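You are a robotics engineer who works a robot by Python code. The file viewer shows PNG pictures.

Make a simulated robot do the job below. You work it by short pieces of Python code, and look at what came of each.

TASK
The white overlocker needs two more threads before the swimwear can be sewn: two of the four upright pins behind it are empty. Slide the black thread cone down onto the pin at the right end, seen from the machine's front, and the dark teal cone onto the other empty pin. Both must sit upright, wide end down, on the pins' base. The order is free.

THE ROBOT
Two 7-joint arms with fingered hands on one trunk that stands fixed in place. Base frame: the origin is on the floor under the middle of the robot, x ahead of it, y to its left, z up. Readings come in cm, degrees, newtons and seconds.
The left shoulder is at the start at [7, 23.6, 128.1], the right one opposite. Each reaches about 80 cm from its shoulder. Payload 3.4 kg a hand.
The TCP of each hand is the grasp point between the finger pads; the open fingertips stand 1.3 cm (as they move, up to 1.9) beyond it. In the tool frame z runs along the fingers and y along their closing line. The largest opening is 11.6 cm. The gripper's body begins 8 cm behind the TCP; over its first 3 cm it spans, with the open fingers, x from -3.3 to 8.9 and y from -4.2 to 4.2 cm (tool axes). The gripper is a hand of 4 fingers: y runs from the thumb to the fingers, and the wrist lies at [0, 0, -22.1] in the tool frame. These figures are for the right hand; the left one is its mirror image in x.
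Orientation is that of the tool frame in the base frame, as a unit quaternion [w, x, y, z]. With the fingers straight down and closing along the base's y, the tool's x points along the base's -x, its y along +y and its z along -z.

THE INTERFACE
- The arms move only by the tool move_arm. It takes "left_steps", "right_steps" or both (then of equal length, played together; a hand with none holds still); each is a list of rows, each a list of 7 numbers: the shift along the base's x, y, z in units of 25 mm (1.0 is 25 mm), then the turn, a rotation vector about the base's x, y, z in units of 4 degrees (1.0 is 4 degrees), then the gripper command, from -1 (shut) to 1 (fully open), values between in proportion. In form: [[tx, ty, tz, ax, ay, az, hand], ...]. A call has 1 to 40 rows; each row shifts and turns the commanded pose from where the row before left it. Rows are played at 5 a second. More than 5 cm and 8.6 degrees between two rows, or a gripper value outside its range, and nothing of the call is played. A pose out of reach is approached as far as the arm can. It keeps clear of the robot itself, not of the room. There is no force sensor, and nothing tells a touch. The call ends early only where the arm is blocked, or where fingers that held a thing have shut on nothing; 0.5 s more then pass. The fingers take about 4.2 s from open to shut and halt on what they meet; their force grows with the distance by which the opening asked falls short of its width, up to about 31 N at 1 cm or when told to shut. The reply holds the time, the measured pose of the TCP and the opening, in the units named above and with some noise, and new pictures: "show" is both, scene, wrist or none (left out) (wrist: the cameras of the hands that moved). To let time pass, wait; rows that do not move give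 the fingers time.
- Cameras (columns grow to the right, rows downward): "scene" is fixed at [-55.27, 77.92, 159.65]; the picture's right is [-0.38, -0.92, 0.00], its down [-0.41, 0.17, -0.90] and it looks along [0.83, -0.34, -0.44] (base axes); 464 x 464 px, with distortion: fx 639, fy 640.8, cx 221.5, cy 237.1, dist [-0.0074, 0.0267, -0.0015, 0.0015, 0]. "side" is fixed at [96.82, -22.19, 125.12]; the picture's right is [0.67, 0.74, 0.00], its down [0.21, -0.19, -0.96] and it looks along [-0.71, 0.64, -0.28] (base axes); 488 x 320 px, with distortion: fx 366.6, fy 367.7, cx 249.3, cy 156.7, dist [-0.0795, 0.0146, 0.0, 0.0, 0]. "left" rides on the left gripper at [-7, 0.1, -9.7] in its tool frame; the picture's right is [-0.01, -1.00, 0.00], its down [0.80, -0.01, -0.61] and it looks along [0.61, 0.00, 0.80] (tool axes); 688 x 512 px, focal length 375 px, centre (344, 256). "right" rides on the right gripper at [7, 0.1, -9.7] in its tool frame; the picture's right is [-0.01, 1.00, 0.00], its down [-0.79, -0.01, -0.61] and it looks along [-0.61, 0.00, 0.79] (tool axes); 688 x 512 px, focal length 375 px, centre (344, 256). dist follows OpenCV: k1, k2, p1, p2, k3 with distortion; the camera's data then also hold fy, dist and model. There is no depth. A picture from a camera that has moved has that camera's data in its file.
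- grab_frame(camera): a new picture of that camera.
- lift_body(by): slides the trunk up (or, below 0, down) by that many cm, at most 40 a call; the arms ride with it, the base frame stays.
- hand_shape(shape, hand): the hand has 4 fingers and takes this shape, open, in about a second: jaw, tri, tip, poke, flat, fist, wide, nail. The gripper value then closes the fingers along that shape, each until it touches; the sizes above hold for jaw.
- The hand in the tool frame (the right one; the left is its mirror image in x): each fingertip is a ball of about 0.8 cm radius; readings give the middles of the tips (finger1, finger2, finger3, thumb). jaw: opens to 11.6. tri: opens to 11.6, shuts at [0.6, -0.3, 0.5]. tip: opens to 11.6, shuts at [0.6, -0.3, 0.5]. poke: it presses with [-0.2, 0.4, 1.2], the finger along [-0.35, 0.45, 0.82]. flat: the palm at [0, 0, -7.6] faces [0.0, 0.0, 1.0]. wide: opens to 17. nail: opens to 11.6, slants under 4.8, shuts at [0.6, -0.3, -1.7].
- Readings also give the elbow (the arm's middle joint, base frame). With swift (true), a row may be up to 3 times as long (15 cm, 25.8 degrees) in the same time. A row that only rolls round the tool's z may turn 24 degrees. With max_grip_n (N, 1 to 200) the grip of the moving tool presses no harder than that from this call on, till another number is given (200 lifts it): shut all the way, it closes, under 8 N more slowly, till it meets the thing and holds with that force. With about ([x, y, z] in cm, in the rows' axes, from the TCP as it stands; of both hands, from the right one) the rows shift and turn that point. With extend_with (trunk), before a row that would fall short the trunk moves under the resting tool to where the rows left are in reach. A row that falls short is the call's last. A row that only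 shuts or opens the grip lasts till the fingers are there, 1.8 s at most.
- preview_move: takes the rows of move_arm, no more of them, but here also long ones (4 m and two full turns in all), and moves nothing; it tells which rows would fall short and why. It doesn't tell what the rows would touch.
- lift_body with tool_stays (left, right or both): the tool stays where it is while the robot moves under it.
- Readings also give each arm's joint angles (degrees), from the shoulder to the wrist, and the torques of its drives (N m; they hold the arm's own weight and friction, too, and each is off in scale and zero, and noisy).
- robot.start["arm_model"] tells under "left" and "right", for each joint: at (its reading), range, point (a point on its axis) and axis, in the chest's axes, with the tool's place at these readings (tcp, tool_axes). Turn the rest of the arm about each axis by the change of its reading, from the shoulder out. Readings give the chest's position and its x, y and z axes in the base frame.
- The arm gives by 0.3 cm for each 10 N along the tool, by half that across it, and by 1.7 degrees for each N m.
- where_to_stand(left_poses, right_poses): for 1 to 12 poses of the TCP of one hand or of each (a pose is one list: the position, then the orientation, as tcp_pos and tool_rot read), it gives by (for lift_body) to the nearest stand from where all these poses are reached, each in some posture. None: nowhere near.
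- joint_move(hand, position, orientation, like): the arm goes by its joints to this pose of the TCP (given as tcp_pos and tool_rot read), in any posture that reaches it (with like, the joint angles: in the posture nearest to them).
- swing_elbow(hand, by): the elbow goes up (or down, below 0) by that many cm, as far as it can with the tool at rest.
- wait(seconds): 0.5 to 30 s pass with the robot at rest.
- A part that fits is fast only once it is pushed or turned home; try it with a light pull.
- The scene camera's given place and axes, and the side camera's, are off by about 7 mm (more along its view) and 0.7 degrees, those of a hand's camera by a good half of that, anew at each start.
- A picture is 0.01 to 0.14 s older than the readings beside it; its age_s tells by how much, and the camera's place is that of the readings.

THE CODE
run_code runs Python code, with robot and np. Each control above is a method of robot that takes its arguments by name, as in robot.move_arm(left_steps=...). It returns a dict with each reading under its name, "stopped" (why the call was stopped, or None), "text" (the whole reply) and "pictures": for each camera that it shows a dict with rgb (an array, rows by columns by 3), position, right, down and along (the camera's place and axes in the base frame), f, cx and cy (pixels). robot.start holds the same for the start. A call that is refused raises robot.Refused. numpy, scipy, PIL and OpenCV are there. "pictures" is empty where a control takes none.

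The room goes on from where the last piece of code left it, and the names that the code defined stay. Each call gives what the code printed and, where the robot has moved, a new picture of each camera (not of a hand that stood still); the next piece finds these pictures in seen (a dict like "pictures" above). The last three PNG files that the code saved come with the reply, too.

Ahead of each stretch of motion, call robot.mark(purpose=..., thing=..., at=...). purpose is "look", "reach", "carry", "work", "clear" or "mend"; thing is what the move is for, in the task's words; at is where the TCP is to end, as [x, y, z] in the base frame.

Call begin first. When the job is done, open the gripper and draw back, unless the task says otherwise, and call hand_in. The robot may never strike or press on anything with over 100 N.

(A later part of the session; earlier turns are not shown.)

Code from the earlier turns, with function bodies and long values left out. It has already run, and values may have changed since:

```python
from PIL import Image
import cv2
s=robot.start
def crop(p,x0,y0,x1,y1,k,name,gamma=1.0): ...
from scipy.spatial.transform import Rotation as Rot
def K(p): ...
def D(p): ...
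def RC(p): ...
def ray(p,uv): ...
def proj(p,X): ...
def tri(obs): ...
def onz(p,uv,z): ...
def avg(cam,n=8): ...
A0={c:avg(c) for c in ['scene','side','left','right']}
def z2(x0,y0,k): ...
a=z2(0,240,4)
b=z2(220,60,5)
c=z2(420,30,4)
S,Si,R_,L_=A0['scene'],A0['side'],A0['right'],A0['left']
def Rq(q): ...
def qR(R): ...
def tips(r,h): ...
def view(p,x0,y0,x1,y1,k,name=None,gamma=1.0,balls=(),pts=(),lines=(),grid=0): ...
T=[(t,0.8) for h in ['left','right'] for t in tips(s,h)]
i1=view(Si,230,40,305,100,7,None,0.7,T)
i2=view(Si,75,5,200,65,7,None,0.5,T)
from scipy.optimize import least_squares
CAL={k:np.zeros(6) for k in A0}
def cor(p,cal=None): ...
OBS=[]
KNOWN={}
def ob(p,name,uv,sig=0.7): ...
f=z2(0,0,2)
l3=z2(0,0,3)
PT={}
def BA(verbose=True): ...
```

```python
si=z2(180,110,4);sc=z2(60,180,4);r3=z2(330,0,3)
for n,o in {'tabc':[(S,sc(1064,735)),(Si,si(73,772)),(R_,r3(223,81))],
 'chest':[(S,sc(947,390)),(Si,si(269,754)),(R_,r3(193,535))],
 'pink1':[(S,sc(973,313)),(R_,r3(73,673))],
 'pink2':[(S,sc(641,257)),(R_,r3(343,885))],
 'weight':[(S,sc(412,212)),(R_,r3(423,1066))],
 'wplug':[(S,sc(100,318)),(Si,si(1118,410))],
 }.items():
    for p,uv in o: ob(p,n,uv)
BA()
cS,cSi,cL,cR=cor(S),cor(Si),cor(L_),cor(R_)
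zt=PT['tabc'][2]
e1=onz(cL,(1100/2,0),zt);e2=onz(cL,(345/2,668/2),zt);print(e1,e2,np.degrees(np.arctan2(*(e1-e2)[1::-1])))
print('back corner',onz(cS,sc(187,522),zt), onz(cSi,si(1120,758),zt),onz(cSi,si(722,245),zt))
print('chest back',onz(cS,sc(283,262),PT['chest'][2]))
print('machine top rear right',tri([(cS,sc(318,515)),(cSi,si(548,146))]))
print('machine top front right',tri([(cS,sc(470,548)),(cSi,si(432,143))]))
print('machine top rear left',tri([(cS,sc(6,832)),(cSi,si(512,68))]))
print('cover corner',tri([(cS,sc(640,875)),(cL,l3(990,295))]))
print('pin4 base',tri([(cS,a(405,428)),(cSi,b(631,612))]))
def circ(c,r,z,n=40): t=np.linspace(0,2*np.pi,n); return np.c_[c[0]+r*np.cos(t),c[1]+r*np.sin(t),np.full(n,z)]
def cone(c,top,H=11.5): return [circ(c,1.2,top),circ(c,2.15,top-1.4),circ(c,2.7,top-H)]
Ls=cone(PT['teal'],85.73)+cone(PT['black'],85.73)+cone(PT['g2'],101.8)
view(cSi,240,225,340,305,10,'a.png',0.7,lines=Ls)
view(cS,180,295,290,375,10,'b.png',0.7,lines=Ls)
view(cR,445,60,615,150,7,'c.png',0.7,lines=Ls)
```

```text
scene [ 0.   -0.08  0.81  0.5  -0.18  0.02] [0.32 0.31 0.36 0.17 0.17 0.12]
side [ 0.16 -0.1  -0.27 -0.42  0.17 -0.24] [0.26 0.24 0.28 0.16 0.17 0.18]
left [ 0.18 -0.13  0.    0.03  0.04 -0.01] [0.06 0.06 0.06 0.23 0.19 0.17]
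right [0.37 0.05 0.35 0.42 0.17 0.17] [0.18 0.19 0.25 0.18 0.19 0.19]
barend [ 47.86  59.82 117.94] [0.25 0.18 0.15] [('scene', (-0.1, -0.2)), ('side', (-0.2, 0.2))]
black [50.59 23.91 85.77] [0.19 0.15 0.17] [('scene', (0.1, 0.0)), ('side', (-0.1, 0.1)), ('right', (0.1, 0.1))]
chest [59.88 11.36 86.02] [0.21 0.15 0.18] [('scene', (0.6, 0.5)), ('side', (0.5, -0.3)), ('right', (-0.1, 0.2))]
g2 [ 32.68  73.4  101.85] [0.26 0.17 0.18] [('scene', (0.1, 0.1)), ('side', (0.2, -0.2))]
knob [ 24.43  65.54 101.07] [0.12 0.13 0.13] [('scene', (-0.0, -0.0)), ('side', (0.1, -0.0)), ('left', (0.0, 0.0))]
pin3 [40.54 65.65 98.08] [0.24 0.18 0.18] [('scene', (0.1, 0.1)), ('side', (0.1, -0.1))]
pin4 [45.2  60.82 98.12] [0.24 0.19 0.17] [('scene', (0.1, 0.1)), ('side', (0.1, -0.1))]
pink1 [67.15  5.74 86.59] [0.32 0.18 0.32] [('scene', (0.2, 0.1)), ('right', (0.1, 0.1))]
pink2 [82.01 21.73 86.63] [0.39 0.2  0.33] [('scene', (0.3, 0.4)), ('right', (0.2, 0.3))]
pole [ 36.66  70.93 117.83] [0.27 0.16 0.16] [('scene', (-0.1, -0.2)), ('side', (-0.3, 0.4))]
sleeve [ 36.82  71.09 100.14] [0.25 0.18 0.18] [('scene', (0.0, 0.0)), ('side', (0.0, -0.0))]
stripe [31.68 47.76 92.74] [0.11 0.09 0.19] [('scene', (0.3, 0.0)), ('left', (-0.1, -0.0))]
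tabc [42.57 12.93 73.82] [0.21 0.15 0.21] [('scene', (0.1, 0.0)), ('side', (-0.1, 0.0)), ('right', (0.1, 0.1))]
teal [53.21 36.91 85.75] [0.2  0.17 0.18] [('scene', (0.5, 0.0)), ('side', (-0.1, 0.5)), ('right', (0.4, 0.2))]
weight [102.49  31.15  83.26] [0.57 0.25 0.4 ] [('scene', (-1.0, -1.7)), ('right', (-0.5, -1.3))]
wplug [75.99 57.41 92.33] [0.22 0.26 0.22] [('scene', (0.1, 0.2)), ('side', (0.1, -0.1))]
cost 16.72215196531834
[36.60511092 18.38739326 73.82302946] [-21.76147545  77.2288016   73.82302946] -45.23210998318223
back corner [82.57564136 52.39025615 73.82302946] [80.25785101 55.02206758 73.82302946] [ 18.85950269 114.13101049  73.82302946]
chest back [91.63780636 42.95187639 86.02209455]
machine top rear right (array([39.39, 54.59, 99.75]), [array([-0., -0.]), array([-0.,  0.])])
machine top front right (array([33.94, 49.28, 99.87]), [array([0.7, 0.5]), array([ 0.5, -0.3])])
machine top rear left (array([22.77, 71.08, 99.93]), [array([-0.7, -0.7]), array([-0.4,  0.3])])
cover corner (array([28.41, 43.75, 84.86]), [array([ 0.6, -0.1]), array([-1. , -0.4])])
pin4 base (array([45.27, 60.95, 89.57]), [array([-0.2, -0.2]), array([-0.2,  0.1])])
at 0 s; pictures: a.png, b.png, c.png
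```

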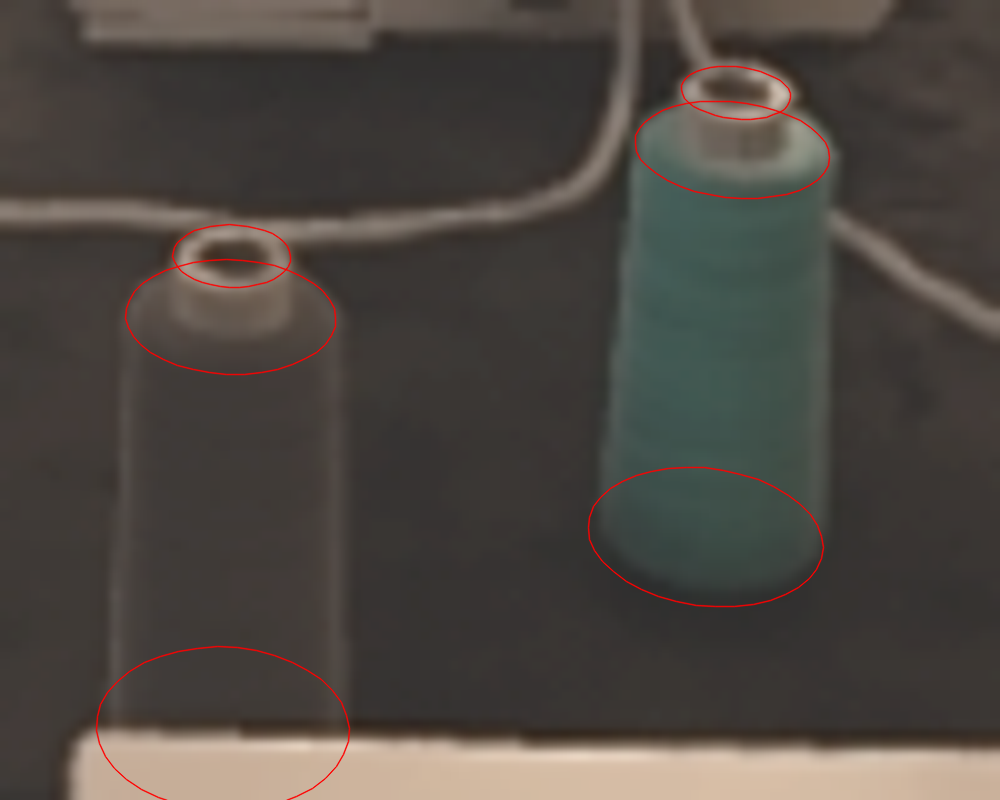

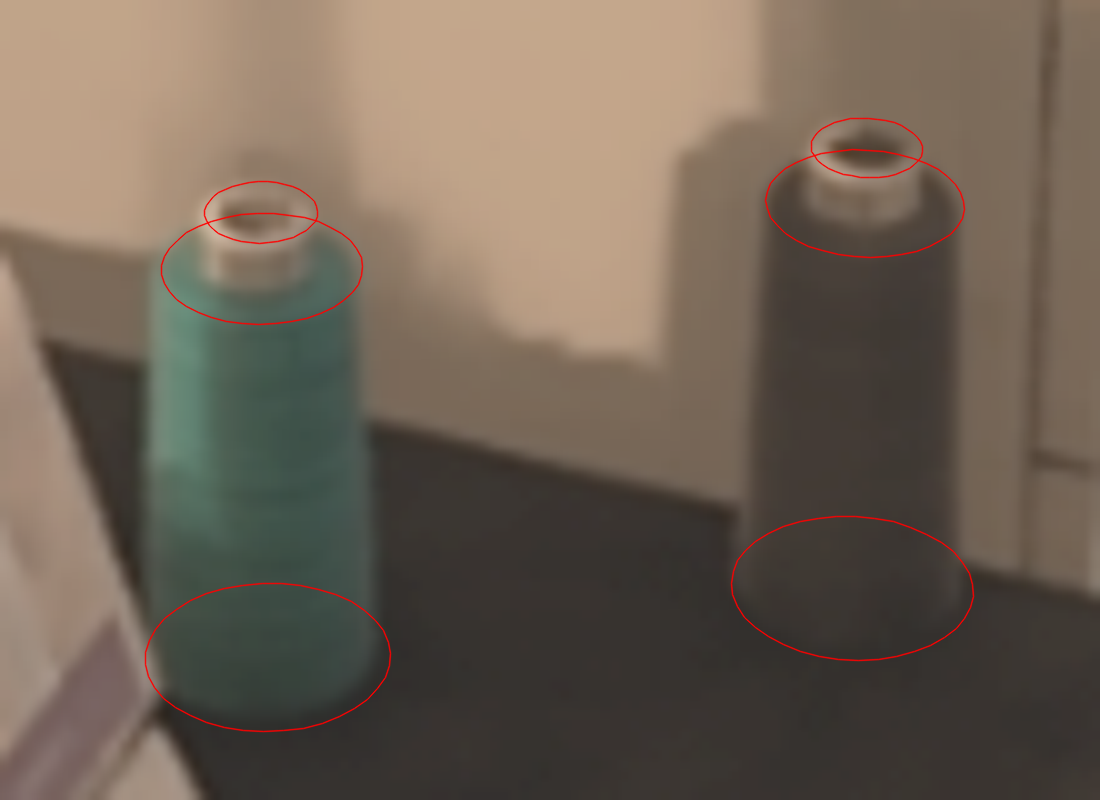

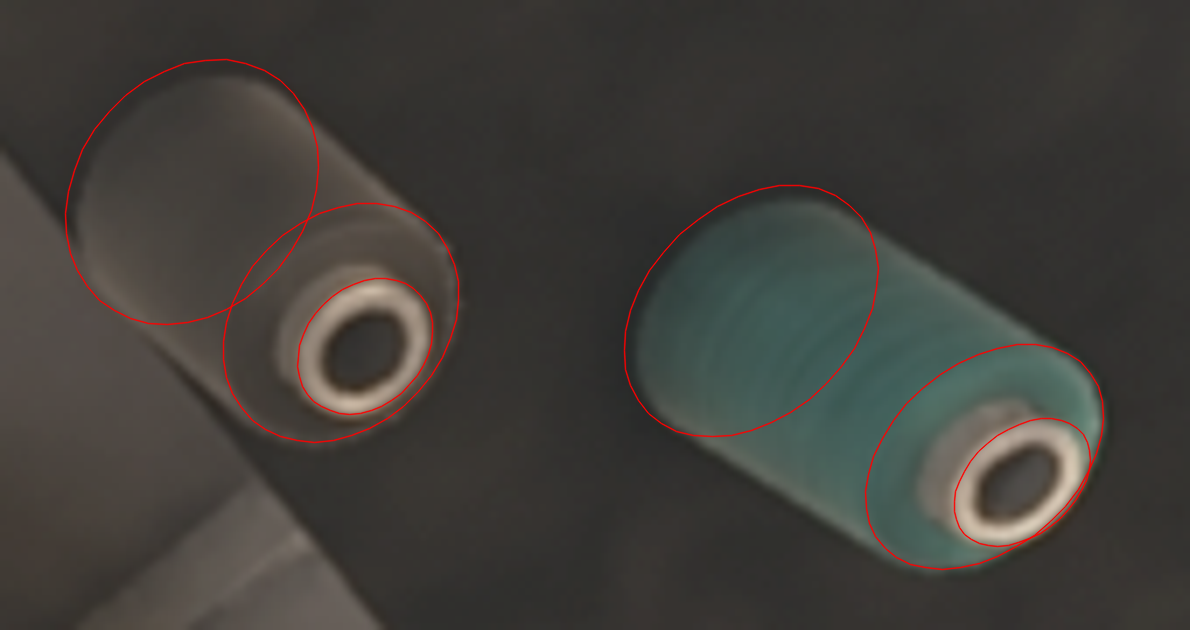

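```python
OBS[:]=[o for o in OBS if o[1] not in('weight','wplug')]
BA(False)
cS,cSi,cL,cR=cor(S),cor(Si),cor(L_),cor(R_)
for n in ['teal','black','pin3','pin4','tabc']: print(n,PT[n].round(2))
def boxl(P,R,lo,hi):
    Ls=[]
    import itertools
    for ax in range(3):
        o=[i for i in range(3) if i!=ax]
        for s1,s2 in itertools.product([0,1],[0,1]):
            A=np.array(lo,float);A[o[0]]=(lo,hi)[s1][o[0]];A[o[1]]=(lo,hi)[s2][o[1]];B=A.copy();B[ax]=hi[ax]
            Ls.append(np.array(P)+np.array([A,B])@R.T)
    return Ls
view(cSi,200,0,320,100,9,'a.png',0.7,lines=boxl(s['left_tcp_pos'],Rq(s['left_tool_rot']),[-8.9,-4.2,-11],[3.3,4.2,-8]),pts=[np.array(s['left_tcp_pos'])+[0,0,22.1]])
view(cS,330,0,464,145,7,'b.png',0.7,lines=boxl(s['right_tcp_pos'],Rq(s['right_tool_rot']),[8.9,-4.2,-11],[-3.3,4.2,-8]),pts=[np.array(s['right_tcp_pos'])+[0,0,22.1]])
def RT(az,th):
    az,th=np.radians([az,th]); z=np.array([np.cos(az)*np.cos(th),np.sin(az)*np.cos(th),-np.sin(th)]); y=np.array([-np.sin(az),np.cos(az),0]); return np.c_[np.cross(y,z),y,z]
poses=[[53.1,36.9,80.7]+qR(RT(20,8)),[50.5,23.9,80.7]+qR(RT(20,8)),[40.5,65.6,106]+qR(RT(120,8)),[40.5,65.6,96.5]+qR(RT(120,8)),[45.2,60.8,106]+qR(RT(110,8)),[45.2,60.8,96.5]+qR(RT(110,8))]
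poses=[[float(x) for x in p] for p in poses]
print(robot.where_to_stand(left_poses=poses)['text'])
```

```text
teal [53.14 36.96 85.72]
black [50.53 23.89 85.71]
pin3 [40.51 65.64 98.03]
pin4 [45.17 60.8  98.06]
tabc [42.5  12.85 73.78]
by: -20.0
at 0 s; pictures: scene, side, a.png, b.png
```

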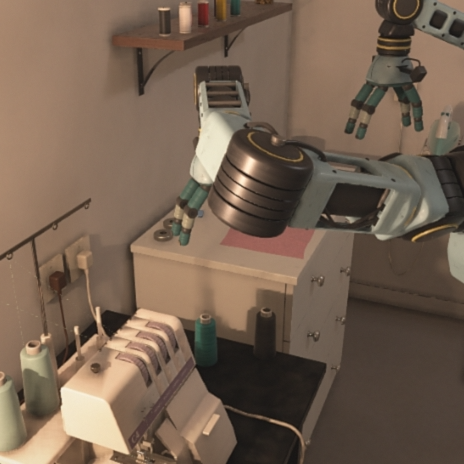

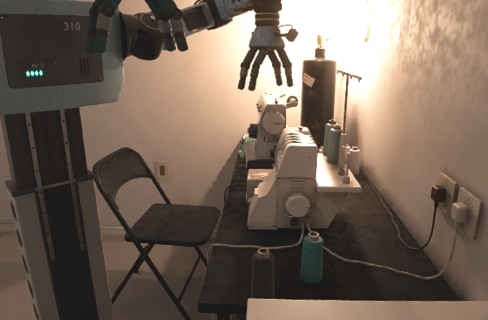

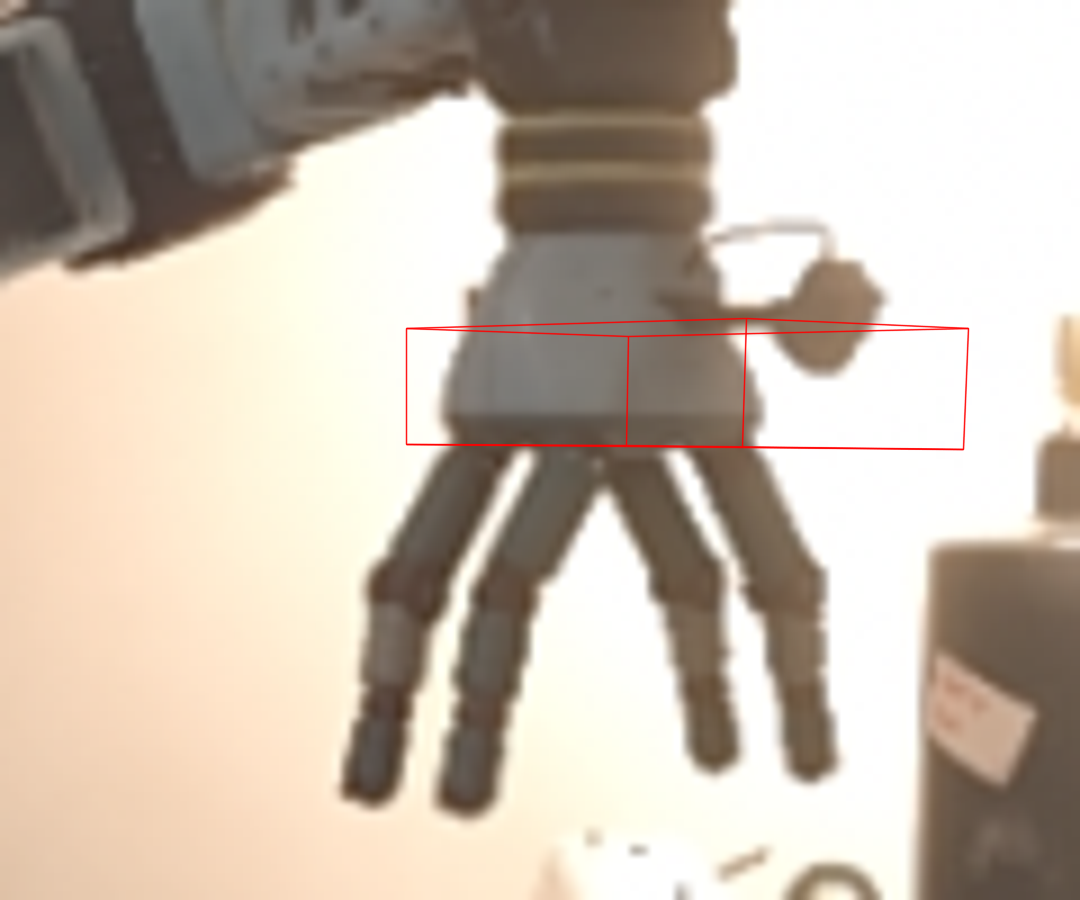

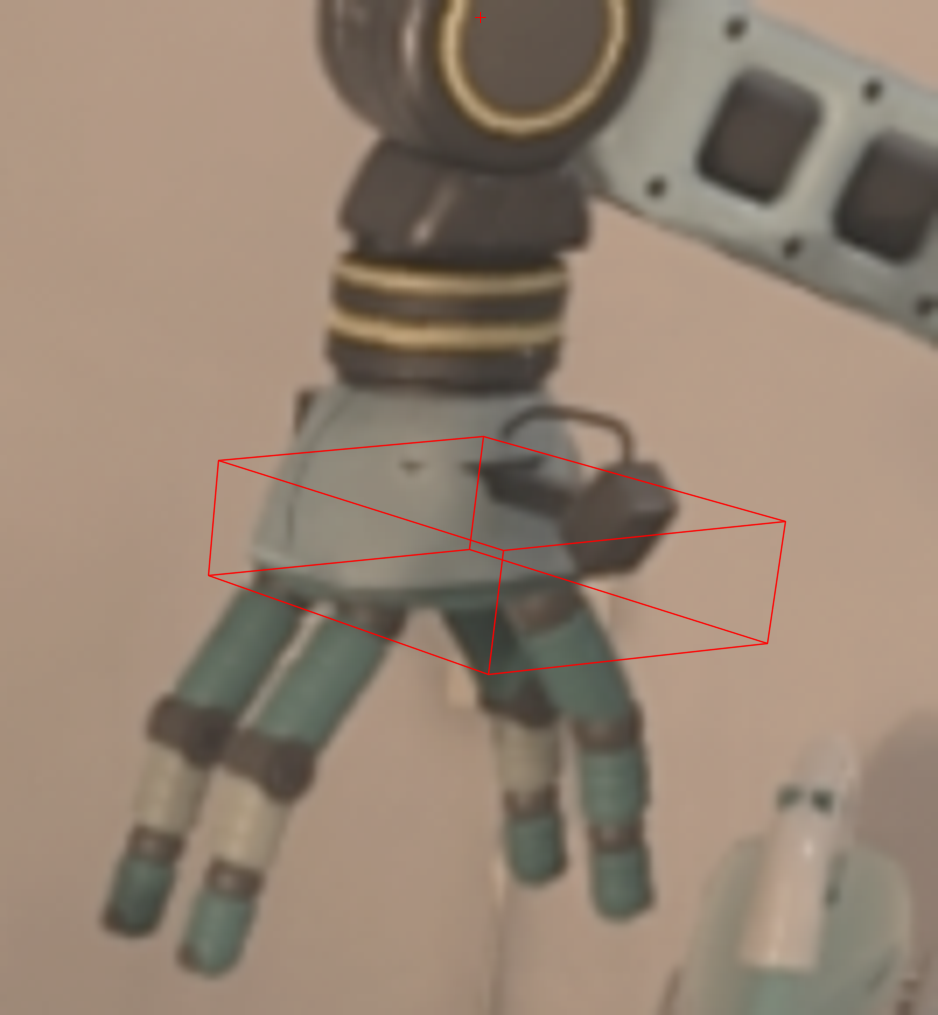

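```python
AM=s['arm_model']['left']
AP=np.array(AM['point']);AX=np.array(AM['axis']);AX/=np.linalg.norm(AX,axis=1)[:,None];AT=np.array(AM['at']);RNG=np.array(AM['range'])
CH0=np.array(s['chest position']);CHR=np.array(s['chest axes']).T
def fk(q,H):
    R=CHR.copy();t=np.array([CH0[0],CH0[1],H]);pts=[]
    for i in range(7):
        pts.append(R@AP[i]+t)
        Ri=Rot.from_rotvec(AX[i]*np.radians(q[i]-AT[i])).as_matrix()
        t=t+R@(AP[i]-Ri@AP[i]);R=R@Ri
    return R@np.array(AM['tcp'])+t,R@np.array(AM['tool_axes']).T,np.array(pts)
print(fk(AT,127.99)[0],np.linalg.norm(AP[3]-AP[1]),np.linalg.norm(AP[5]-AP[3]))
U=np.array([np.cos(np.radians(-45.2)),np.sin(np.radians(-45.2)),0]);V=np.array([-U[1],U[0],0])
def uvz(X): X=np.array(X); return np.stack([X@U,X@V,X[...,2]],-1)
from matplotlib.path import Path as MP
```

```text
[ 31.85964   42.293596 116.652091] 27.50664828727775 30.48025262362502
Traceback (most recent call last):
  File "code7", line 15, in <module>
    from matplotlib.path import Path as MP
ModuleNotFoundError: No module named 'matplotlib'
at 0 s; pictures: none, as the robot has not moved
```

```python
prof=np.array([[48.5,73.8],[48.5,80],[50.5,85],[53,86],[56,93],[58.6,100],[66.6,100],[66.6,73.8]],np.float32)
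def dbox(q,lo,hi): d=np.maximum(np.array(lo)-q,q-np.array(hi)); return np.linalg.norm(np.maximum(d,0))+min(d.max(),0)
def dists(X):
    q=uvz(X); d2=-cv2.pointPolygonTest(prof,(float(q[1]),float(q[2])),True); du=max(q[0]+10.6,-35-q[0])
    return {'mach':np.hypot(max(d2,0),max(du,0))+min(max(d2,du),0),'wheel':dbox(q,[-11,58,79],[-7.5,66,87]),
     'plate':dbox(q,[-41,66,88],[-7.5,79,89.8]),'table':dbox(q,[-120,39.3,70],[20.8,95,73.8]),'chest':dbox(q,[34,48,0],[110,96,86.4]),'wall':92-q[1],
     'bar':dbox(q,[-40,75.6,116.3],[-8.6,76.6,118.3])}
def spheres(P,R,pts):
    Sp=[('cam',P+R@[-7.6,0,-11],1.8)]
    for y in(-1,1):
        Sp.append(('palm',P+R@[0,y*1.2,-9.5],3.5))
        for x in(-1.9,1.9): Sp+= [('fing',P+R@[x,y*4.8,z],1.1) for z in(0.5,-4.5)]
    Sp+=[('neck',P+R@[0,0,-z],3.3) for z in(14,17)]+[('wrist',P+R@[0,0,-22.1],4.8)]
    if pts is not None:
        Sp+=[('fore',pts[3]+(pts[5]-pts[3])*t,5.2-1.5*t) for t in np.linspace(.15,.85,7)]+[('elb',pts[3],7)]+[('upper',pts[1]+(pts[3]-pts[1])*t,5.5) for t in(.3,.6)]
    return Sp
def clear(P,R,pts,extra=()):
    o=[]
    for n,X,r in spheres(np.array(P),R,pts):
        for k,d in dists(X).items(): o.append((round(float(d-r),1),n,k))
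        for k,cn in extra: o.append((round(float(np.hypot(max(np.linalg.norm(X[:2]-cn[:2])-2.5,0),max(X[2]-cn[2],0))-r),1),n,k))
    return sorted(o)
def swivel(pts):
    n=pts[5]-pts[1];n/=np.linalg.norm(n);l=np.cross([0,0,1],n);l/=np.linalg.norm(l);up=np.cross(n,l);e=pts[3]-pts[1]
    return np.degrees(np.arctan2(e@up,e@l))
def ik(P,R,H,sw,q0):
    def r(q):
        p,Rr,pts=fk(q,H); return np.r_[p-P,20*Rot.from_matrix(Rr@R.T).as_rotvec(),(swivel(pts)-sw)*.05]
    o=least_squares(r,q0); return o.x,o.cost
print('swivel now',swivel(fk(AT,128)[2]))
for nm,P,az,th in [('teal',[53.1,36.96,81],20,15),('teal',[53.1,36.96,81],35,15),('black',[50.5,23.9,81],20,15),('p3',[40.5,65.64,97],115,15),('p3',[40.5,65.64,97],110,15),('p4',[45.17,60.8,97],105,15)]:
    print(nm,az,th,robot.where_to_stand(left_poses=[[float(x) for x in P+qR(RT(az,th))]])['text'])
    for H in (128,118,110):
        q=AT.copy()
        for sw in (45,15,-15,-45):
            q,cst=ik(np.array(P),RT(az,th),H,sw,q); pts=fk(q,H)[2]
            print('  ',H,sw,q.round(0),round(cst,2),pts[3].round(0),clear(P,RT(az,th),pts,[('black',PT['black'])] if nm=='teal' else [])[:2])
```

```text
'fing', 'black')]
   110 45 [ 105.   51. -160.  116. -193.   78.   54.] 0.0 [ 25.  44. 112.] [(3.3, 'fing', 'black'), (3.7, 'fing', 'black')]
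   110 15 [  66.   71. -110.  116. -205.   70.   30.] 0.0 [ 17.  49. 104.] [(3.3, 'fing', 'black'), (3.7, 'fing', 'black')]
   110 -15 [   0.   61.  -34.  116. -212.   58.    6.] 0.0 [ 9. 47. 96.] [(3.3, 'fing', 'black'), (3.7, 'fing', 'black')]
   110 -45 [ -15.   37.   -9.  116. -213.   45.  -20.] 0.0 [ 4. 40. 88.] [(3.3, 'fing', 'black'), (3.7, 'fing', 'black')]
teal 35 15 by: -10.0
   128 45 [  63.   28. -141.   72. -180.   81.   65.] 0.0 [ 28.  35. 115.] [(2.0, 'palm', 'black'), (2.9, 'fing', 'black')]
   128 15 [  45.   38. -107.   72. -202.   78.   49.] 0.0 [ 23.  38. 111.] [(2.0, 'palm', 'black'), (2.9, 'fing', 'black')]
   128 -15 [  22.   37.  -69.   72. -223.   69.   34.] 0.0 [ 17.  38. 107.] [(2.0, 'palm', 'black'), (2.9, 'fing', 'black')]
   128 -45 [   5.   26.  -36.   72. -243.   56.   23.] 0.0 [ 12.  34. 103.] [(2.0, 'palm', 'black'), (2.9, 'fing', 'black')]
   118 45 [  84.   36. -148.   98. -176.   88.   61.] 0.0 [ 30.  38. 113.] [(2.0, 'palm', 'black'), (2.9, 'fing', 'black')]
   118 15 [  59.   51. -112.   98. -196.   86.   40.] 0.0 [ 23.  43. 107.] [(2.0, 'palm', 'black'), (2.9, 'fing', 'black')]
   118 -15 [  22.   50.  -63.   98. -214.   77.   21.] 0.0 [ 15.  43. 100.] [(2.0, 'palm', 'black'), (2.9, 'fing', 'black')]
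   118 -45 [  -1.   34.  -29.   98. -229.   62.    4.] 0.0 [ 9. 38. 94.] [(2.0, 'palm', 'black'), (2.9, 'fing', 'black')]
   110 45 [ 102.   40. -154.  113. -171.   89.   58.] 0.0 [ 29.  40. 112.] [(2.0, 'palm', 'black'), (2.9, 'fing', 'black')]
   110 15 [  74.   59. -117.  113. -190.   89.   34.] 0.0 [ 22.  46. 104.] [(2.0, 'palm', 'black'), (2.9, 'fing', 'black')]
   110 -15 [  23.   58.  -58.  113. -206.   82.   11.] 0.0 [15. 45. 95.] [(2.0, 'palm', 'black'), (2.9, 'fing', 'black')]
   110 -45 [  -2.   38.  -24.  113. -219.   69.   -9.] 0.0 [ 9. 39. 88.] [(2.0, 'palm', 'black'), (2.9, 'fing', 'black')]
black 20 15 by: -20.0
   128 45 [  66.   13. -151.   80. -178.   90.   69.] 0.0 [ 31.  29. 115.] [(4.1, 'fing', 'table'), (4.6, 'fing', 'table')]
   128 15 [  52.   28. -124.   80. -202.   86.   51.] 0.0 [ 26.  34. 111.] [(4.1, 'fing', 'table'), (4.6, 'fing', 'table')]
   128 -15 [  29.   34.  -89.   80. -223.   77.   35.] 0.0 [ 19.  36. 107.] [(4.1, 'fing', 'table'), (4.6, 'fing', 'table')]
   128 -45 [   7.   28.  -55.   80. -243.   62.   23.] 0.0 [ 12.  34. 103.] [(4.1, 'fing', 'table'), (4.6, 'fing', 'table')]
   118 45 [  85.   19. -153.  105. -175.   96.   65.] 0.0 [ 33.  31. 113.] [(4.1, 'fing', 'table'), (4.6, 'fing', 'table')]
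   118 15 [  67.   38. -127.  105. -197.   94.   43.] 0.0 [ 27.  39. 107.] [(4.1, 'fing', 'table'), (4.6, 'fing', 'table')]
   118 -15 [  35.   46.  -88.  105. -216.   84.   22.] 0.0 [ 19.  41. 101.] [(4.1, 'fing', 'table'), (4.6, 'fing', 'table')]
   118 -45 [   4.   37.  -50.  105. -232.   68.    6.] 0.0 [10. 38. 95.] [(4.1, 'fing', 'table'), (4.6, 'fing', 'table')]
   110 45 [ 100.   23. -153.  120. -171.   97.   62.] 0.0 [ 33.  33. 112.] [(4.1, 'fing', 'table'), (4.6, 'fing', 'table')]
   110 15 [  80.   44. -128.  120. -191.   97.   37.] 0.0 [ 27.  41. 105.] [(4.1, 'elb', 'mach'), (4.1, 'fing', 'table')]
   110 -15 [  40.   53.  -85.  120. -209.   88.   13.] 0.0 [19. 44. 96.] [(4.1, 'fing', 'table'), (4.6, 'fing', 'table')]
   110 -45 [   4.   41.  -45.  120. -223.   74.   -7.] 0.0 [11. 40. 88.] [(4.1, 'fing', 'table'), (4.6, 'fing', 'table')]
p3 115 15 by: -20.0
   128 45 [  80.   47. -133.   52. -124.   94.   47.] 0.0 [ 27.  42. 122.] [(0.7, 'palm', 'mach'), (1.1, 'fing', 'mach')]
   128 15 [  60.   52.  -92.   52. -153.  102.   37.] 0.0 [ 24.  43. 118.] [(0.7, 'palm', 'mach'), (1.1, 'fing', 'mach')]
   128 -15 [  40.   47.  -50.   52. -183.  105.   25.] 0.0 [ 21.  42. 114.] [(0.7, 'palm', 'mach'), (1.1, 'fing', 'mach')]
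   128 -45 [  30.   36.  -16.   52. -213.  101.   13.] 0.0 [ 21.  39. 110.] [(0.7, 'palm', 'mach'), (1.1, 'fing', 'mach')]
   118 45 [ 106.   53. -150.   70. -121.  100.   45.] 0.0 [ 25.  44. 120.] [(0.7, 'palm', 'mach'), (1.1, 'fing', 'mach')]
   118 15 [  78.   63. -102.   70. -149.  112.   33.] 0.0 [ 21.  47. 114.] [(0.7, 'palm', 'mach'), (1.1, 'fing', 'mach')]
   118 -15 [  42.   58.  -46.   70. -182.  116.   15.] 0.0 [ 19.  46. 107.] [(0.7, 'palm', 'mach'), (1.1, 'fing', 'mach')]
   118 -45 [  29.   42.  -12.   70. -214.  111.   -1.] 0.0 [ 19.  42. 101.] [(0.7, 'palm', 'mach'), (0.9, 'fore', 'mach')]
   110 45 [ -56.  128.   20.   77. -118.  103.   39.] 0.0 [ 23.  45. 118.] [(0.7, 'palm', 'mach'), (1.1, 'fing', 'mach')]
   110 15 [ -82.  113.   66.   77. -147.  116.   27.] 0.0 [ 20.  48. 111.] [(0.7, 'palm', 'mach'), (1.1, 'fing', 'mach')]
   110 -15 [-129.  116.  132.   77. -181.  121.    7.] 0.0 [ 19.  47. 103.] [(-1.1, 'fore', 'mach'), (-0.0, 'fore', 'mach')]
   110 -45 [-146.  133.  169.   77. -214.  116.  -12.] 0.0 [20. 43. 96.] [(-0.5, 'fore', 'mach'), (-0.2, 'fore', 'mach')]
p3 110 15 by: -20.0
   128 45 [  83.   50. -136.   60. -128.   93.   49.] 0.0 [ 26.  43. 124.] [(-0.0, 'palm', 'mach'), (0.9, 'fing', 'mach')]
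   128 15 [  59.   56.  -91.   60. -156.  102.   38.] 0.0 [ 22.  45. 119.] [(-0.0, 'palm', 'mach'), (0.9, 'fing', 'mach')]
   128 -15 [  34.   50.  -45.   60. -185.  104.   24.] 0.0 [ 19.  43. 113.] [(-0.0, 'palm', 'mach'), (0.9, 'fing', 'mach')]
   128 -45 [  24.   37.  -12.   61. -215.   99.   10.] 0.0 [ 19.  39. 109.] [(-0.0, 'palm', 'mach'), (0.9, 'fing', 'mach')]
   118 45 [ 110.   55. -153.   77. -124.   98.   46.] 0.0 [ 24.  45. 121.] [(-0.0, 'palm', 'mach'), (0.9, 'fing', 'mach')]
   118 15 [  79.   67. -103.   77. -152.  110.   32.] 0.0 [ 20.  48. 115.] [(-0.0, 'palm', 'mach'), (0.9, 'fing', 'mach')]
   118 -15 [  36.   61.  -41.   77. -183.  114.   14.] 0.0 [ 18.  46. 107.] [(-0.0, 'palm', 'mach'), (0.9, 'fing', 'mach')]
   118 -45 [  23.   43.   -8.   77. -214.  108.   -4.] 0.0 [ 18.  42. 100.] [(-0.0, 'palm', 'mach'), (0.9, 'fing', 'mach')]
   110 45 [ -51.  126.   15.   84. -121.  101.   40.] 0.0 [ 22.  45. 119.] [(-0.0, 'palm', 'mach'), (0.9, 'fing', 'mach')]
   110 15 [ -78.  110.   62.   84. -149.  114.   26.] 0.0 [ 19.  49. 111.] [(-0.0, 'palm', 'mach'), (0.9, 'fing', 'mach')]
   110 -15 [-136.  114.  138.   84. -181.  119.    6.] 0.0 [ 17.  48. 102.] [(-0.8, 'fore', 'mach'), (-0.2, 'fore', 'mach')]
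   110 -45 [-152.  133.  173.   84. -214.  113.  -14.] 0.0 [18. 43. 95.] [(-0.6, 'fore', 'mach'), (-0.0, 'palm', 'mach')]
p4 105 15 by: -20.0
   128 45 [  83.   42. -137.   59. -126.   94.   49.] 0.0 [ 28.  40. 123.] [(0.9, 'fing', 'mach'), (1.1, 'fing', 'mach')]
   128 15 [  64.   49.  -97.   59. -154.  103.   39.] 0.0 [ 25.  42. 119.] [(0.9, 'fing', 'mach'), (1.1, 'fing', 'mach')]
   128 -15 [  42.   45.  -55.   59. -184.  106.   24.] 0.0 [ 22.  41. 113.] [(0.9, 'fing', 'mach'), (1.1, 'fing', 'mach')]
   128 -45 [  30.   33.  -21.   59. -214.  101.   11.] 0.0 [ 21.  38. 109.] [(0.9, 'fing', 'mach'), (1.1, 'fing', 'mach')]
   118 45 [ 107.   47. -149.   76. -122.  100.   46.] 0.0 [ 27.  43. 121.] [(0.9, 'fing', 'mach'), (1.1, 'fing', 'mach')]
   118 15 [  81.   59. -105.   76. -151.  112.   33.] 0.0 [ 23.  46. 115.] [(0.9, 'fing', 'mach'), (1.1, 'fing', 'mach')]
   118 -15 [  46.   55.  -53.   76. -183.  116.   15.] 0.0 [ 21.  45. 107.] [(0.9, 'fing', 'mach'), (1.1, 'fing', 'mach')]
   118 -45 [  30.   39.  -17.   76. -214.  110.   -3.] 0.0 [ 20.  40. 101.] [(0.9, 'fing', 'mach'), (1.1, 'fing', 'mach')]
   110 45 [ -57.  133.   23.   82. -120.  102.   40.] 0.0 [ 25.  43. 118.] [(0.9, 'fing', 'mach'), (1.1, 'fing', 'mach')]
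   110 15 [ -82.  118.   66.   82. -148.  116.   27.] 0.0 [ 22.  47. 111.] [(0.9, 'fing', 'mach'), (1.1, 'fing', 'mach')]
   110 -15 [-125.  120.  126.   82. -181.  121.    6.] 0.0 [ 21.  46. 102.] [(0.9, 'fing', 'mach'), (1.1, 'fing', 'mach')]
   110 -45 [-144.  137.  163.   82. -214.  115.  -14.] 0.0 [21. 42. 95.] [(0.9, 'fing', 'mach'), (1.1, 'fing', 'mach')]
at 0 s; pictures: scene, side
```

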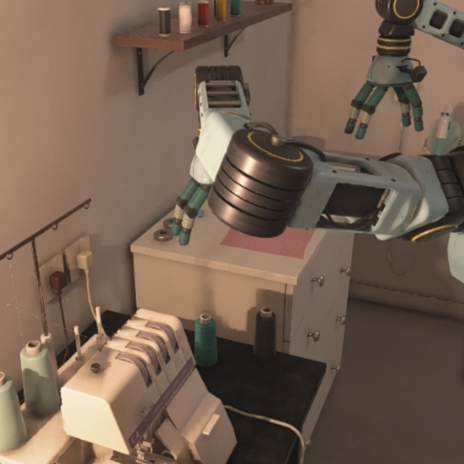

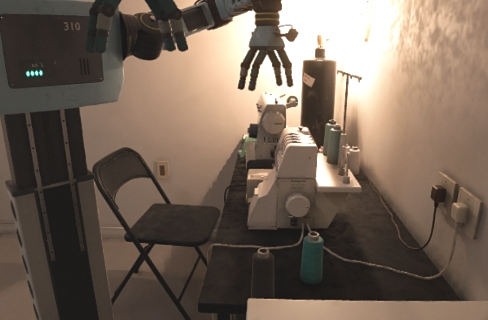

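```python
def row(P0,R0,P1,R1,g): return [float(x) for x in np.r_[(np.array(P1)-P0)/2.5,np.degrees(Rot.from_matrix(R1@R0.T).as_rotvec())/4,g]]
Pc=np.array(s['left_tcp_pos']);Rc=Rq(s['left_tool_rot'])
for nm,P,az,th in [('pre',[45,35,86],15,15),('teal',[53.1,36.96,81],15,15),('black',[50.5,23.9,81],20,15),('p3',[40.5,65.64,97],120,15),('p3',[40.5,65.64,107],120,15),('p4',[45.17,60.8,97],110,15)]:
    print(nm,robot.preview_move(left_steps=[row(Pc,Rc,P,RT(az,th),1)])['text'])
    print(robot.where_to_stand(left_poses=[[float(x) for x in P+qR(RT(az,th))]])['text'])
    for H in (128,120):
        q=np.array([50,40,-100,80,-20,-80,-130.])
        for sw in (35,15,-15):
            q,cst=ik(np.array(P),RT(az,th),H,sw,q); pts=fk(q,H)[2]
            print('  ',H,sw,q.round(0),round(cst,2),pts[3].round(0),clear(P,RT(az,th),pts,[('black',PT['black'])] if nm in('teal','pre') else [])[:1])
```

```text
pre left hand would fall short: row 1 (row 1: joint 3, 5 at its end (1 is at the shoulder); short by 13.5 cm and 30.0 degrees; another posture of the arm reaches the last pose; with extend_with the robot looks for a place from which the rows are in reach)
left fingertips at the last pose, as now bent (base frame): [[44.1, 41.5, 87.7], [43.2, 41.3, 84.1], [46.6, 28.5, 84.0], [47.6, 28.8, 87.7]]
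by: 0.0
   128 35 [  54.   58. -126.  103.  -41.  -80. -128.] 0.0 [ 19.  46. 117.] [(4.2, 'fing', 'black')]
   128 15 [  22.   63.  -86.  103.  -52.  -70. -139.] 0.0 [ 13.  47. 114.] [(4.2, 'fing', 'black')]
   128 -15 [ -17.   50.  -35.  103.  -65.  -51. -152.] 0.0 [  4.  44. 109.] [(4.2, 'fing', 'black')]
   120 35 [  79.   66. -143.  121.  -36.  -82. -134.] 0.0 [ 19.  48. 115.] [(4.2, 'fing', 'black')]
   120 15 [  28.   75.  -87.  121.  -44.  -71. -147.] 0.0 [ 12.  49. 111.] [(4.2, 'fing', 'black')]
   120 -15 [ -27.   57.  -22.  121.  -53.  -52. -165.] 0.0 [  2.  46. 105.] [(4.2, 'fing', 'black')]
teal left hand would fall short: row 1 (row 1: joint 5 at its end (1 is at the shoulder); short by 17.5 cm and 32.0 degrees; another posture of the arm reaches the last pose; with extend_with the robot looks for a place from which the rows are in reach)
left fingertips at the last pose, as now bent (base frame): [[52.2, 43.5, 82.7], [51.3, 43.2, 79.1], [54.7, 30.5, 79.0], [55.7, 30.7, 82.7]]
by: -10.0
   128 35 [  50.   46. -120.   76.  -38.  -67. -121.] 0.0 [ 22.  41. 114.] [(3.6, 'fing', 'black')]
   128 15 [  32.   49.  -91.   76.  -50.  -59. -130.] 0.0 [ 18.  42. 111.] [(3.6, 'fing', 'black')]
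   128 -15 [   6.   42.  -49.   76.  -68.  -44. -142.] 0.0 [ 11.  40. 107.] [(3.6, 'fing', 'black')]
   120 35 [  68.   56. -130.   97.  -33.  -70. -128.] 0.0 [ 22.  45. 112.] [(3.6, 'fing', 'black')]
   120 15 [  40.   62.  -93.   97.  -42.  -61. -140.] 0.0 [ 17.  46. 108.] [(3.6, 'fing', 'black')]
   120 -15 [  -0.   52.  -40.   97.  -52.  -46. -159.] 0.0 [  9.  44. 102.] [(3.6, 'fing', 'black')]
black left hand would fall short: row 1 (row 1: joint 5 at its end (1 is at the shoulder); short by 19.7 cm and 35.0 degrees; another posture of the arm reaches the last pose; with extend_with the robot looks for a place from which the rows are in reach)
left fingertips at the last pose, as now bent (base frame): [[49.1, 30.3, 82.7], [48.1, 30.0, 79.1], [52.7, 17.6, 79.0], [53.6, 17.9, 82.7]]
by: -20.0
   128 35 [  62.   19. -143.   80.   -6.  -89. -117.] 0.0 [ 29.  31. 114.] [(4.1, 'fing', 'table')]
   128 15 [  52.   28. -124.   80.  -22.  -86. -129.] 0.0 [ 26.  34. 111.] [(4.1, 'fing', 'table')]
   128 -15 [  29.   34.  -89.   80.  -43.  -77. -145.] 0.0 [ 19.  36. 107.] [(4.1, 'fing', 'table')]
   120 35 [  77.   25. -145.  101.   -3.  -95. -121.] 0.0 [ 31.  34. 112.] [(4.1, 'fing', 'table')]
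   120 15 [  64.   37. -126.  101.  -18.  -93. -136.] 0.0 [ 27.  38. 108.] [(4.1, 'fing', 'table')]
   120 -15 [  34.   44.  -88.  101.  -38.  -82. -155.] 0.0 [ 19.  40. 102.] [(4.1, 'fing', 'table')]
p3 every row is in reach
left fingertips at the last pose, as now bent (base frame): [[34.2, 63.1, 98.7], [34.7, 62.2, 95.1], [46.1, 68.8, 95.0], [45.6, 69.7, 98.7]]
by: -20.0
   128 35 [  71.   44. -118.   41.   50.  -98. -139.] 0.0 [ 27.  41. 120.] [(1.4, 'fing', 'mach')]
   128 15 [  61.   46.  -92.   41.   30. -102. -144.] 0.0 [ 25.  41. 118.] [(1.4, 'fing', 'mach')]
   128 -15 [  46.   43.  -54.   41.   -1. -104. -154.] 0.0 [ 24.  41. 114.] [(1.4, 'fing', 'mach')]
   120 35 [  90.   53. -130.   60.   52. -105. -139.] 0.0 [ 25.  44. 118.] [(1.4, 'fing', 'mach')]
   120 15 [  74.   58.  -99.   60.   32. -111. -146.] 0.0 [ 23.  45. 115.] [(1.4, 'fing', 'mach')]
   120 -15 [  47.   53.  -51.   60.   -0. -115. -161.] 0.0 [ 22.  44. 109.] [(1.4, 'fing', 'mach')]
p3 every row is in reach
left fingertips at the last pose, as now bent (base frame): [[34.2, 63.1, 108.7], [34.7, 62.2, 105.1], [46.1, 68.8, 105.0], [45.6, 69.7, 108.7]]
by: -10.0
   128 35 [  95.   54. -133.   63.   53. -106. -140.] 0.0 [ 25.  45. 128.] [(1.0, 'cam', 'bar')]
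   128 15 [  78.   59. -101.   63.   33. -113. -148.] 0.0 [ 23.  46. 124.] [(1.0, 'cam', 'bar')]
   128 -15 [  48.   55.  -51.   63.   -0. -117. -163.] 0.0 [ 21.  45. 118.] [(1.0, 'cam', 'bar')]
   120 35 [ 294.  124. -324.   70.   55. -110. -145.] 0.0 [ 23.  45. 125.] [(1.0, 'cam', 'bar')]
   120 15 [ 275.  117. -291.   70.   35. -118. -153.] 0.0 [ 22.  47. 120.] [(1.0, 'cam', 'bar')]
   120 -15 [ 236.  119. -233.   70.    0. -123. -171.] 0.0 [ 21.  46. 113.] [(1.0, 'cam', 'bar')]
p4 every row is in reach
left fingertips at the last pose, as now bent (base frame): [[38.6, 59.3, 98.7], [38.9, 58.4, 95.1], [51.3, 62.9, 95.0], [50.9, 63.9, 98.7]]
by: -20.0
   128 35 [  75.   41. -123.   50.   48.  -98. -136.] 0.0 [ 28.  40. 121.] [(1.3, 'fing', 'mach')]
   128 15 [  64.   44.  -97.   50.   29. -103. -142.] 0.0 [ 26.  41. 118.] [(1.3, 'fing', 'mach')]
   128 -15 [  47.   41.  -58.   50.   -2. -106. -154.] 0.0 [ 24.  40. 114.] [(1.3, 'fing', 'mach')]
   120 35 [  93.   48. -132.   66.   51. -105. -137.] 0.0 [ 27.  43. 119.] [(1.3, 'fing', 'mach')]
   120 15 [  77.   54. -103.   66.   31. -112. -146.] 0.0 [ 25.  44. 115.] [(1.3, 'fing', 'mach')]
   120 -15 [  49.   50.  -56.   66.   -1. -116. -162.] 0.0 [ 23.  43. 109.] [(1.3, 'fing', 'mach')]
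at 0 s; pictures: scene, side
```

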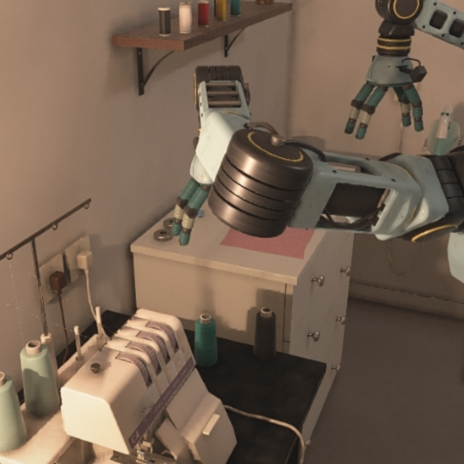

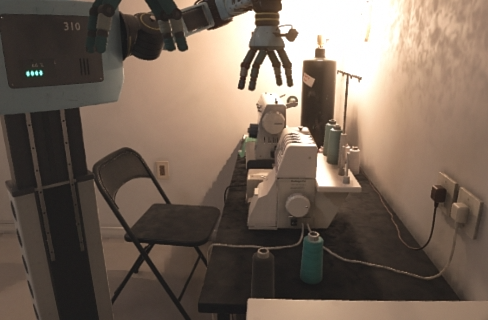

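```python
Ppre=np.array([45.0,35.0,91.]);Rg=RT(14,15)
for sw in (25,15,0):
    q1,cst=ik(Ppre,Rg,128,sw,np.array([22,63,-86,103,-52,-70,-139.]));print(sw,q1.round(0),cst)
    for t in np.linspace(0,1,9):
        P,R,pts=fk(AT+(q1-AT)*t,128); d=Ppre-Pc;d/=np.linalg.norm(d);e=P-Pc
        print('  ',P.round(0),round(np.linalg.norm(e-d*(e@d)),1),pts[3].round(0),clear(P,R,pts,[('black',PT['black']),('teal',PT['teal'])])[:1])
```

```text
25 [  48.   70. -112.  114.  -44.  -75. -138.] 1.0196650384741377e-26
   [ 32.  42. 117.] 0.3 [  2.  50. 136.] [(15.2, 'fing', 'mach')]
   [ 38.  37. 112.] 4.7 [  4.  50. 134.] [(11.4, 'fing', 'mach')]
   [ 43.  32. 109.] 9.3 [  6.  51. 131.] [(14.4, 'fing', 'mach')]
   [ 47.  29. 107.] 12.6 [  8.  51. 129.] [(16.4, 'palm', 'mach')]
   [ 50.  28. 104.] 14.1 [  9.  51. 127.] [(12.7, 'wrist', 'mach')]
   [ 52.  28. 101.] 13.3 [ 11.  51. 125.] [(10.2, 'wrist', 'mach')]
   [51. 30. 97.] 10.4 [ 12.  50. 123.] [(7.0, 'fing', 'teal')]
   [49. 32. 94.] 5.7 [ 14.  49. 121.] [(4.2, 'fing', 'teal')]
   [45. 35. 91.] 0.0 [ 15.  48. 119.] [(5.1, 'fing', 'black')]
15 [  23.   71.  -83.  114.  -49.  -69. -144.] 3.498333794849231e-25
   [ 32.  42. 117.] 0.3 [  2.  50. 136.] [(15.2, 'fing', 'mach')]
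   [ 38.  37. 112.] 4.7 [  4.  50. 134.] [(11.6, 'fing', 'mach')]
   [ 43.  32. 109.] 9.2 [  6.  51. 132.] [(14.7, 'fing', 'mach')]
   [ 47.  29. 107.] 12.6 [  8.  51. 130.] [(16.8, 'palm', 'mach')]
   [ 50.  28. 105.] 14.3 [  9.  51. 127.] [(13.5, 'wrist', 'mach')]
   [ 52.  28. 102.] 13.8 [ 10.  51. 125.] [(10.3, 'wrist', 'mach')]
   [52. 30. 98.] 11.0 [ 11.  50. 122.] [(8.3, 'fing', 'teal')]
   [49. 32. 95.] 6.3 [ 12.  49. 120.] [(5.1, 'fing', 'teal')]
   [45. 35. 91.] 0.0 [ 12.  48. 117.] [(5.1, 'fing', 'black')]
0 [  -9.   65.  -46.  114.  -54.  -60. -152.] 1.7227345622522287e-27
   [ 32.  42. 117.] 0.3 [  2.  50. 136.] [(15.2, 'fing', 'mach')]
   [ 38.  37. 112.] 5.1 [  5.  50. 134.] [(12.1, 'fing', 'mach')]
   [ 43.  31. 109.] 9.9 [  7.  51. 132.] [(15.8, 'fing', 'mach')]
   [ 47.  27. 107.] 13.9 [  9.  51. 129.] [(17.7, 'fing', 'teal')]
   [ 50.  25. 105.] 16.0 [ 10.  51. 126.] [(14.6, 'wrist', 'mach')]
   [ 52.  25. 103.] 15.9 [ 10.  50. 123.] [(11.3, 'wrist', 'mach')]
   [ 52.  28. 100.] 13.1 [ 10.  50. 120.] [(10.0, 'fing', 'teal')]
   [50. 31. 95.] 7.7 [  9.  49. 117.] [(6.0, 'fing', 'teal')]
   [45. 35. 91.] 0.0 [  7.  48. 114.] [(5.1, 'fing', 'black')]
at 0 s; pictures: none, as the robot has not moved
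```

```python
robot.mark(purpose='reach',thing='dark teal cone',at=[53.1,37.0,81.2])
r=robot.joint_move(hand='left',position=[45.0,35.0,91.0],orientation=[float(x) for x in qR(Rg)],like=[30,71,-91,114,-47,-71,-142])
print(r['text'])
```

```text
clock: 4.0
left_tcp_pos: [45.03, 34.97, 90.98]
left_tool_rot: [0.605, -0.096, 0.787, 0.072]
left_width: 11.58
left_shape: jaw
left_fingertips: [[-1.88, 6.63, 0.56], [1.82, 6.58, 0.54], [1.95, -6.61, 0.51], [-1.92, -6.58, 0.54]]
left_joint angles: [26.7, 71.1, -88.0, 114.5, -48.6, -70.3, -142.9]
left_joint torques: [5.96, 6.52, 3.66, 4.21, -0.8, -0.53, -0.01]
left_elbow: [12.28, 48.42, 117.63]
right_tcp_pos: [43.54, 3.75, 125.77]
right_tool_rot: [-0.001, 0.0, 1.0, -0.001]
right_width: 11.61
right_shape: jaw
right_fingertips: [[1.96, 6.57, 0.49], [-1.83, 6.63, 0.49], [-1.84, -6.58, 0.49], [1.78, -6.57, 0.55]]
right_joint angles: [105.5, 3.8, -72.1, 74.4, 100.7, -111.9, -14.9]
right_joint torques: [11.14, 1.16, 5.07, -1.01, 0.21, 0.13, -0.19]
right_elbow: [32.94, -22.71, 136.09]
trunk travel left (down, up): [-78.7, 15.3]
chest position: [0.33, 0.16, 127.96]
chest axes: [[1.0, 0.0, -0.0023], [0.0, 1.0, -0.0014], [0.0023, 0.0014, 1.0]]
at 4 s; pictures: scene, left, side
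```

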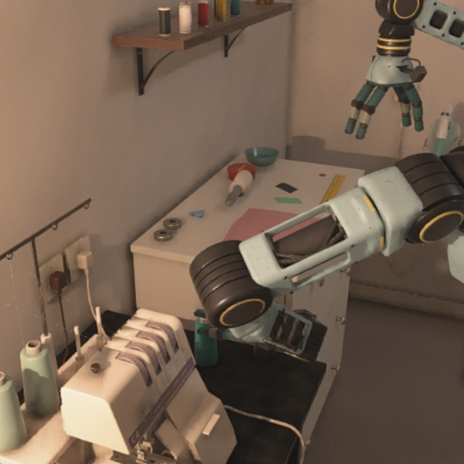

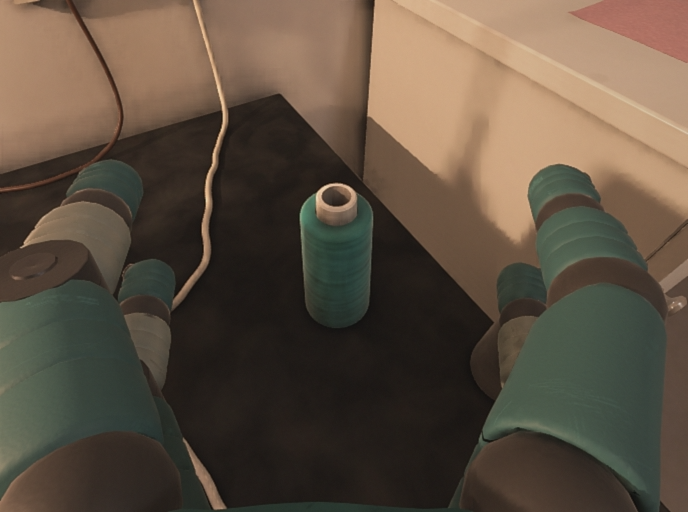

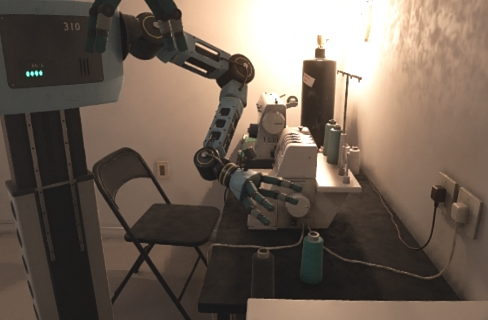

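```python
def snap(cam,n=6): p=avg(cam,n);p['cam']=cam;return p
L1=snap('left')
def cone(c,top,H=12.0): return [circ(c,1.2,top),circ(c,2.15,top-1.5),circ(c,2.6,top-H+0.8)]
view(cor(L1),260,170,420,340,6,'a.png',0.6,lines=cone(PT['teal'],PT['teal'][2]))
print(proj(cor(L1),PT['teal']),proj(cor(L1),PT['pink2']))
view(cor(L1),250,0,600,120,4,'b.png',0.6)
```

```text
[[338.84541707 191.97167482]] [[568.06659683  11.12685782]]
at 4 s; pictures: a.png, b.png
```

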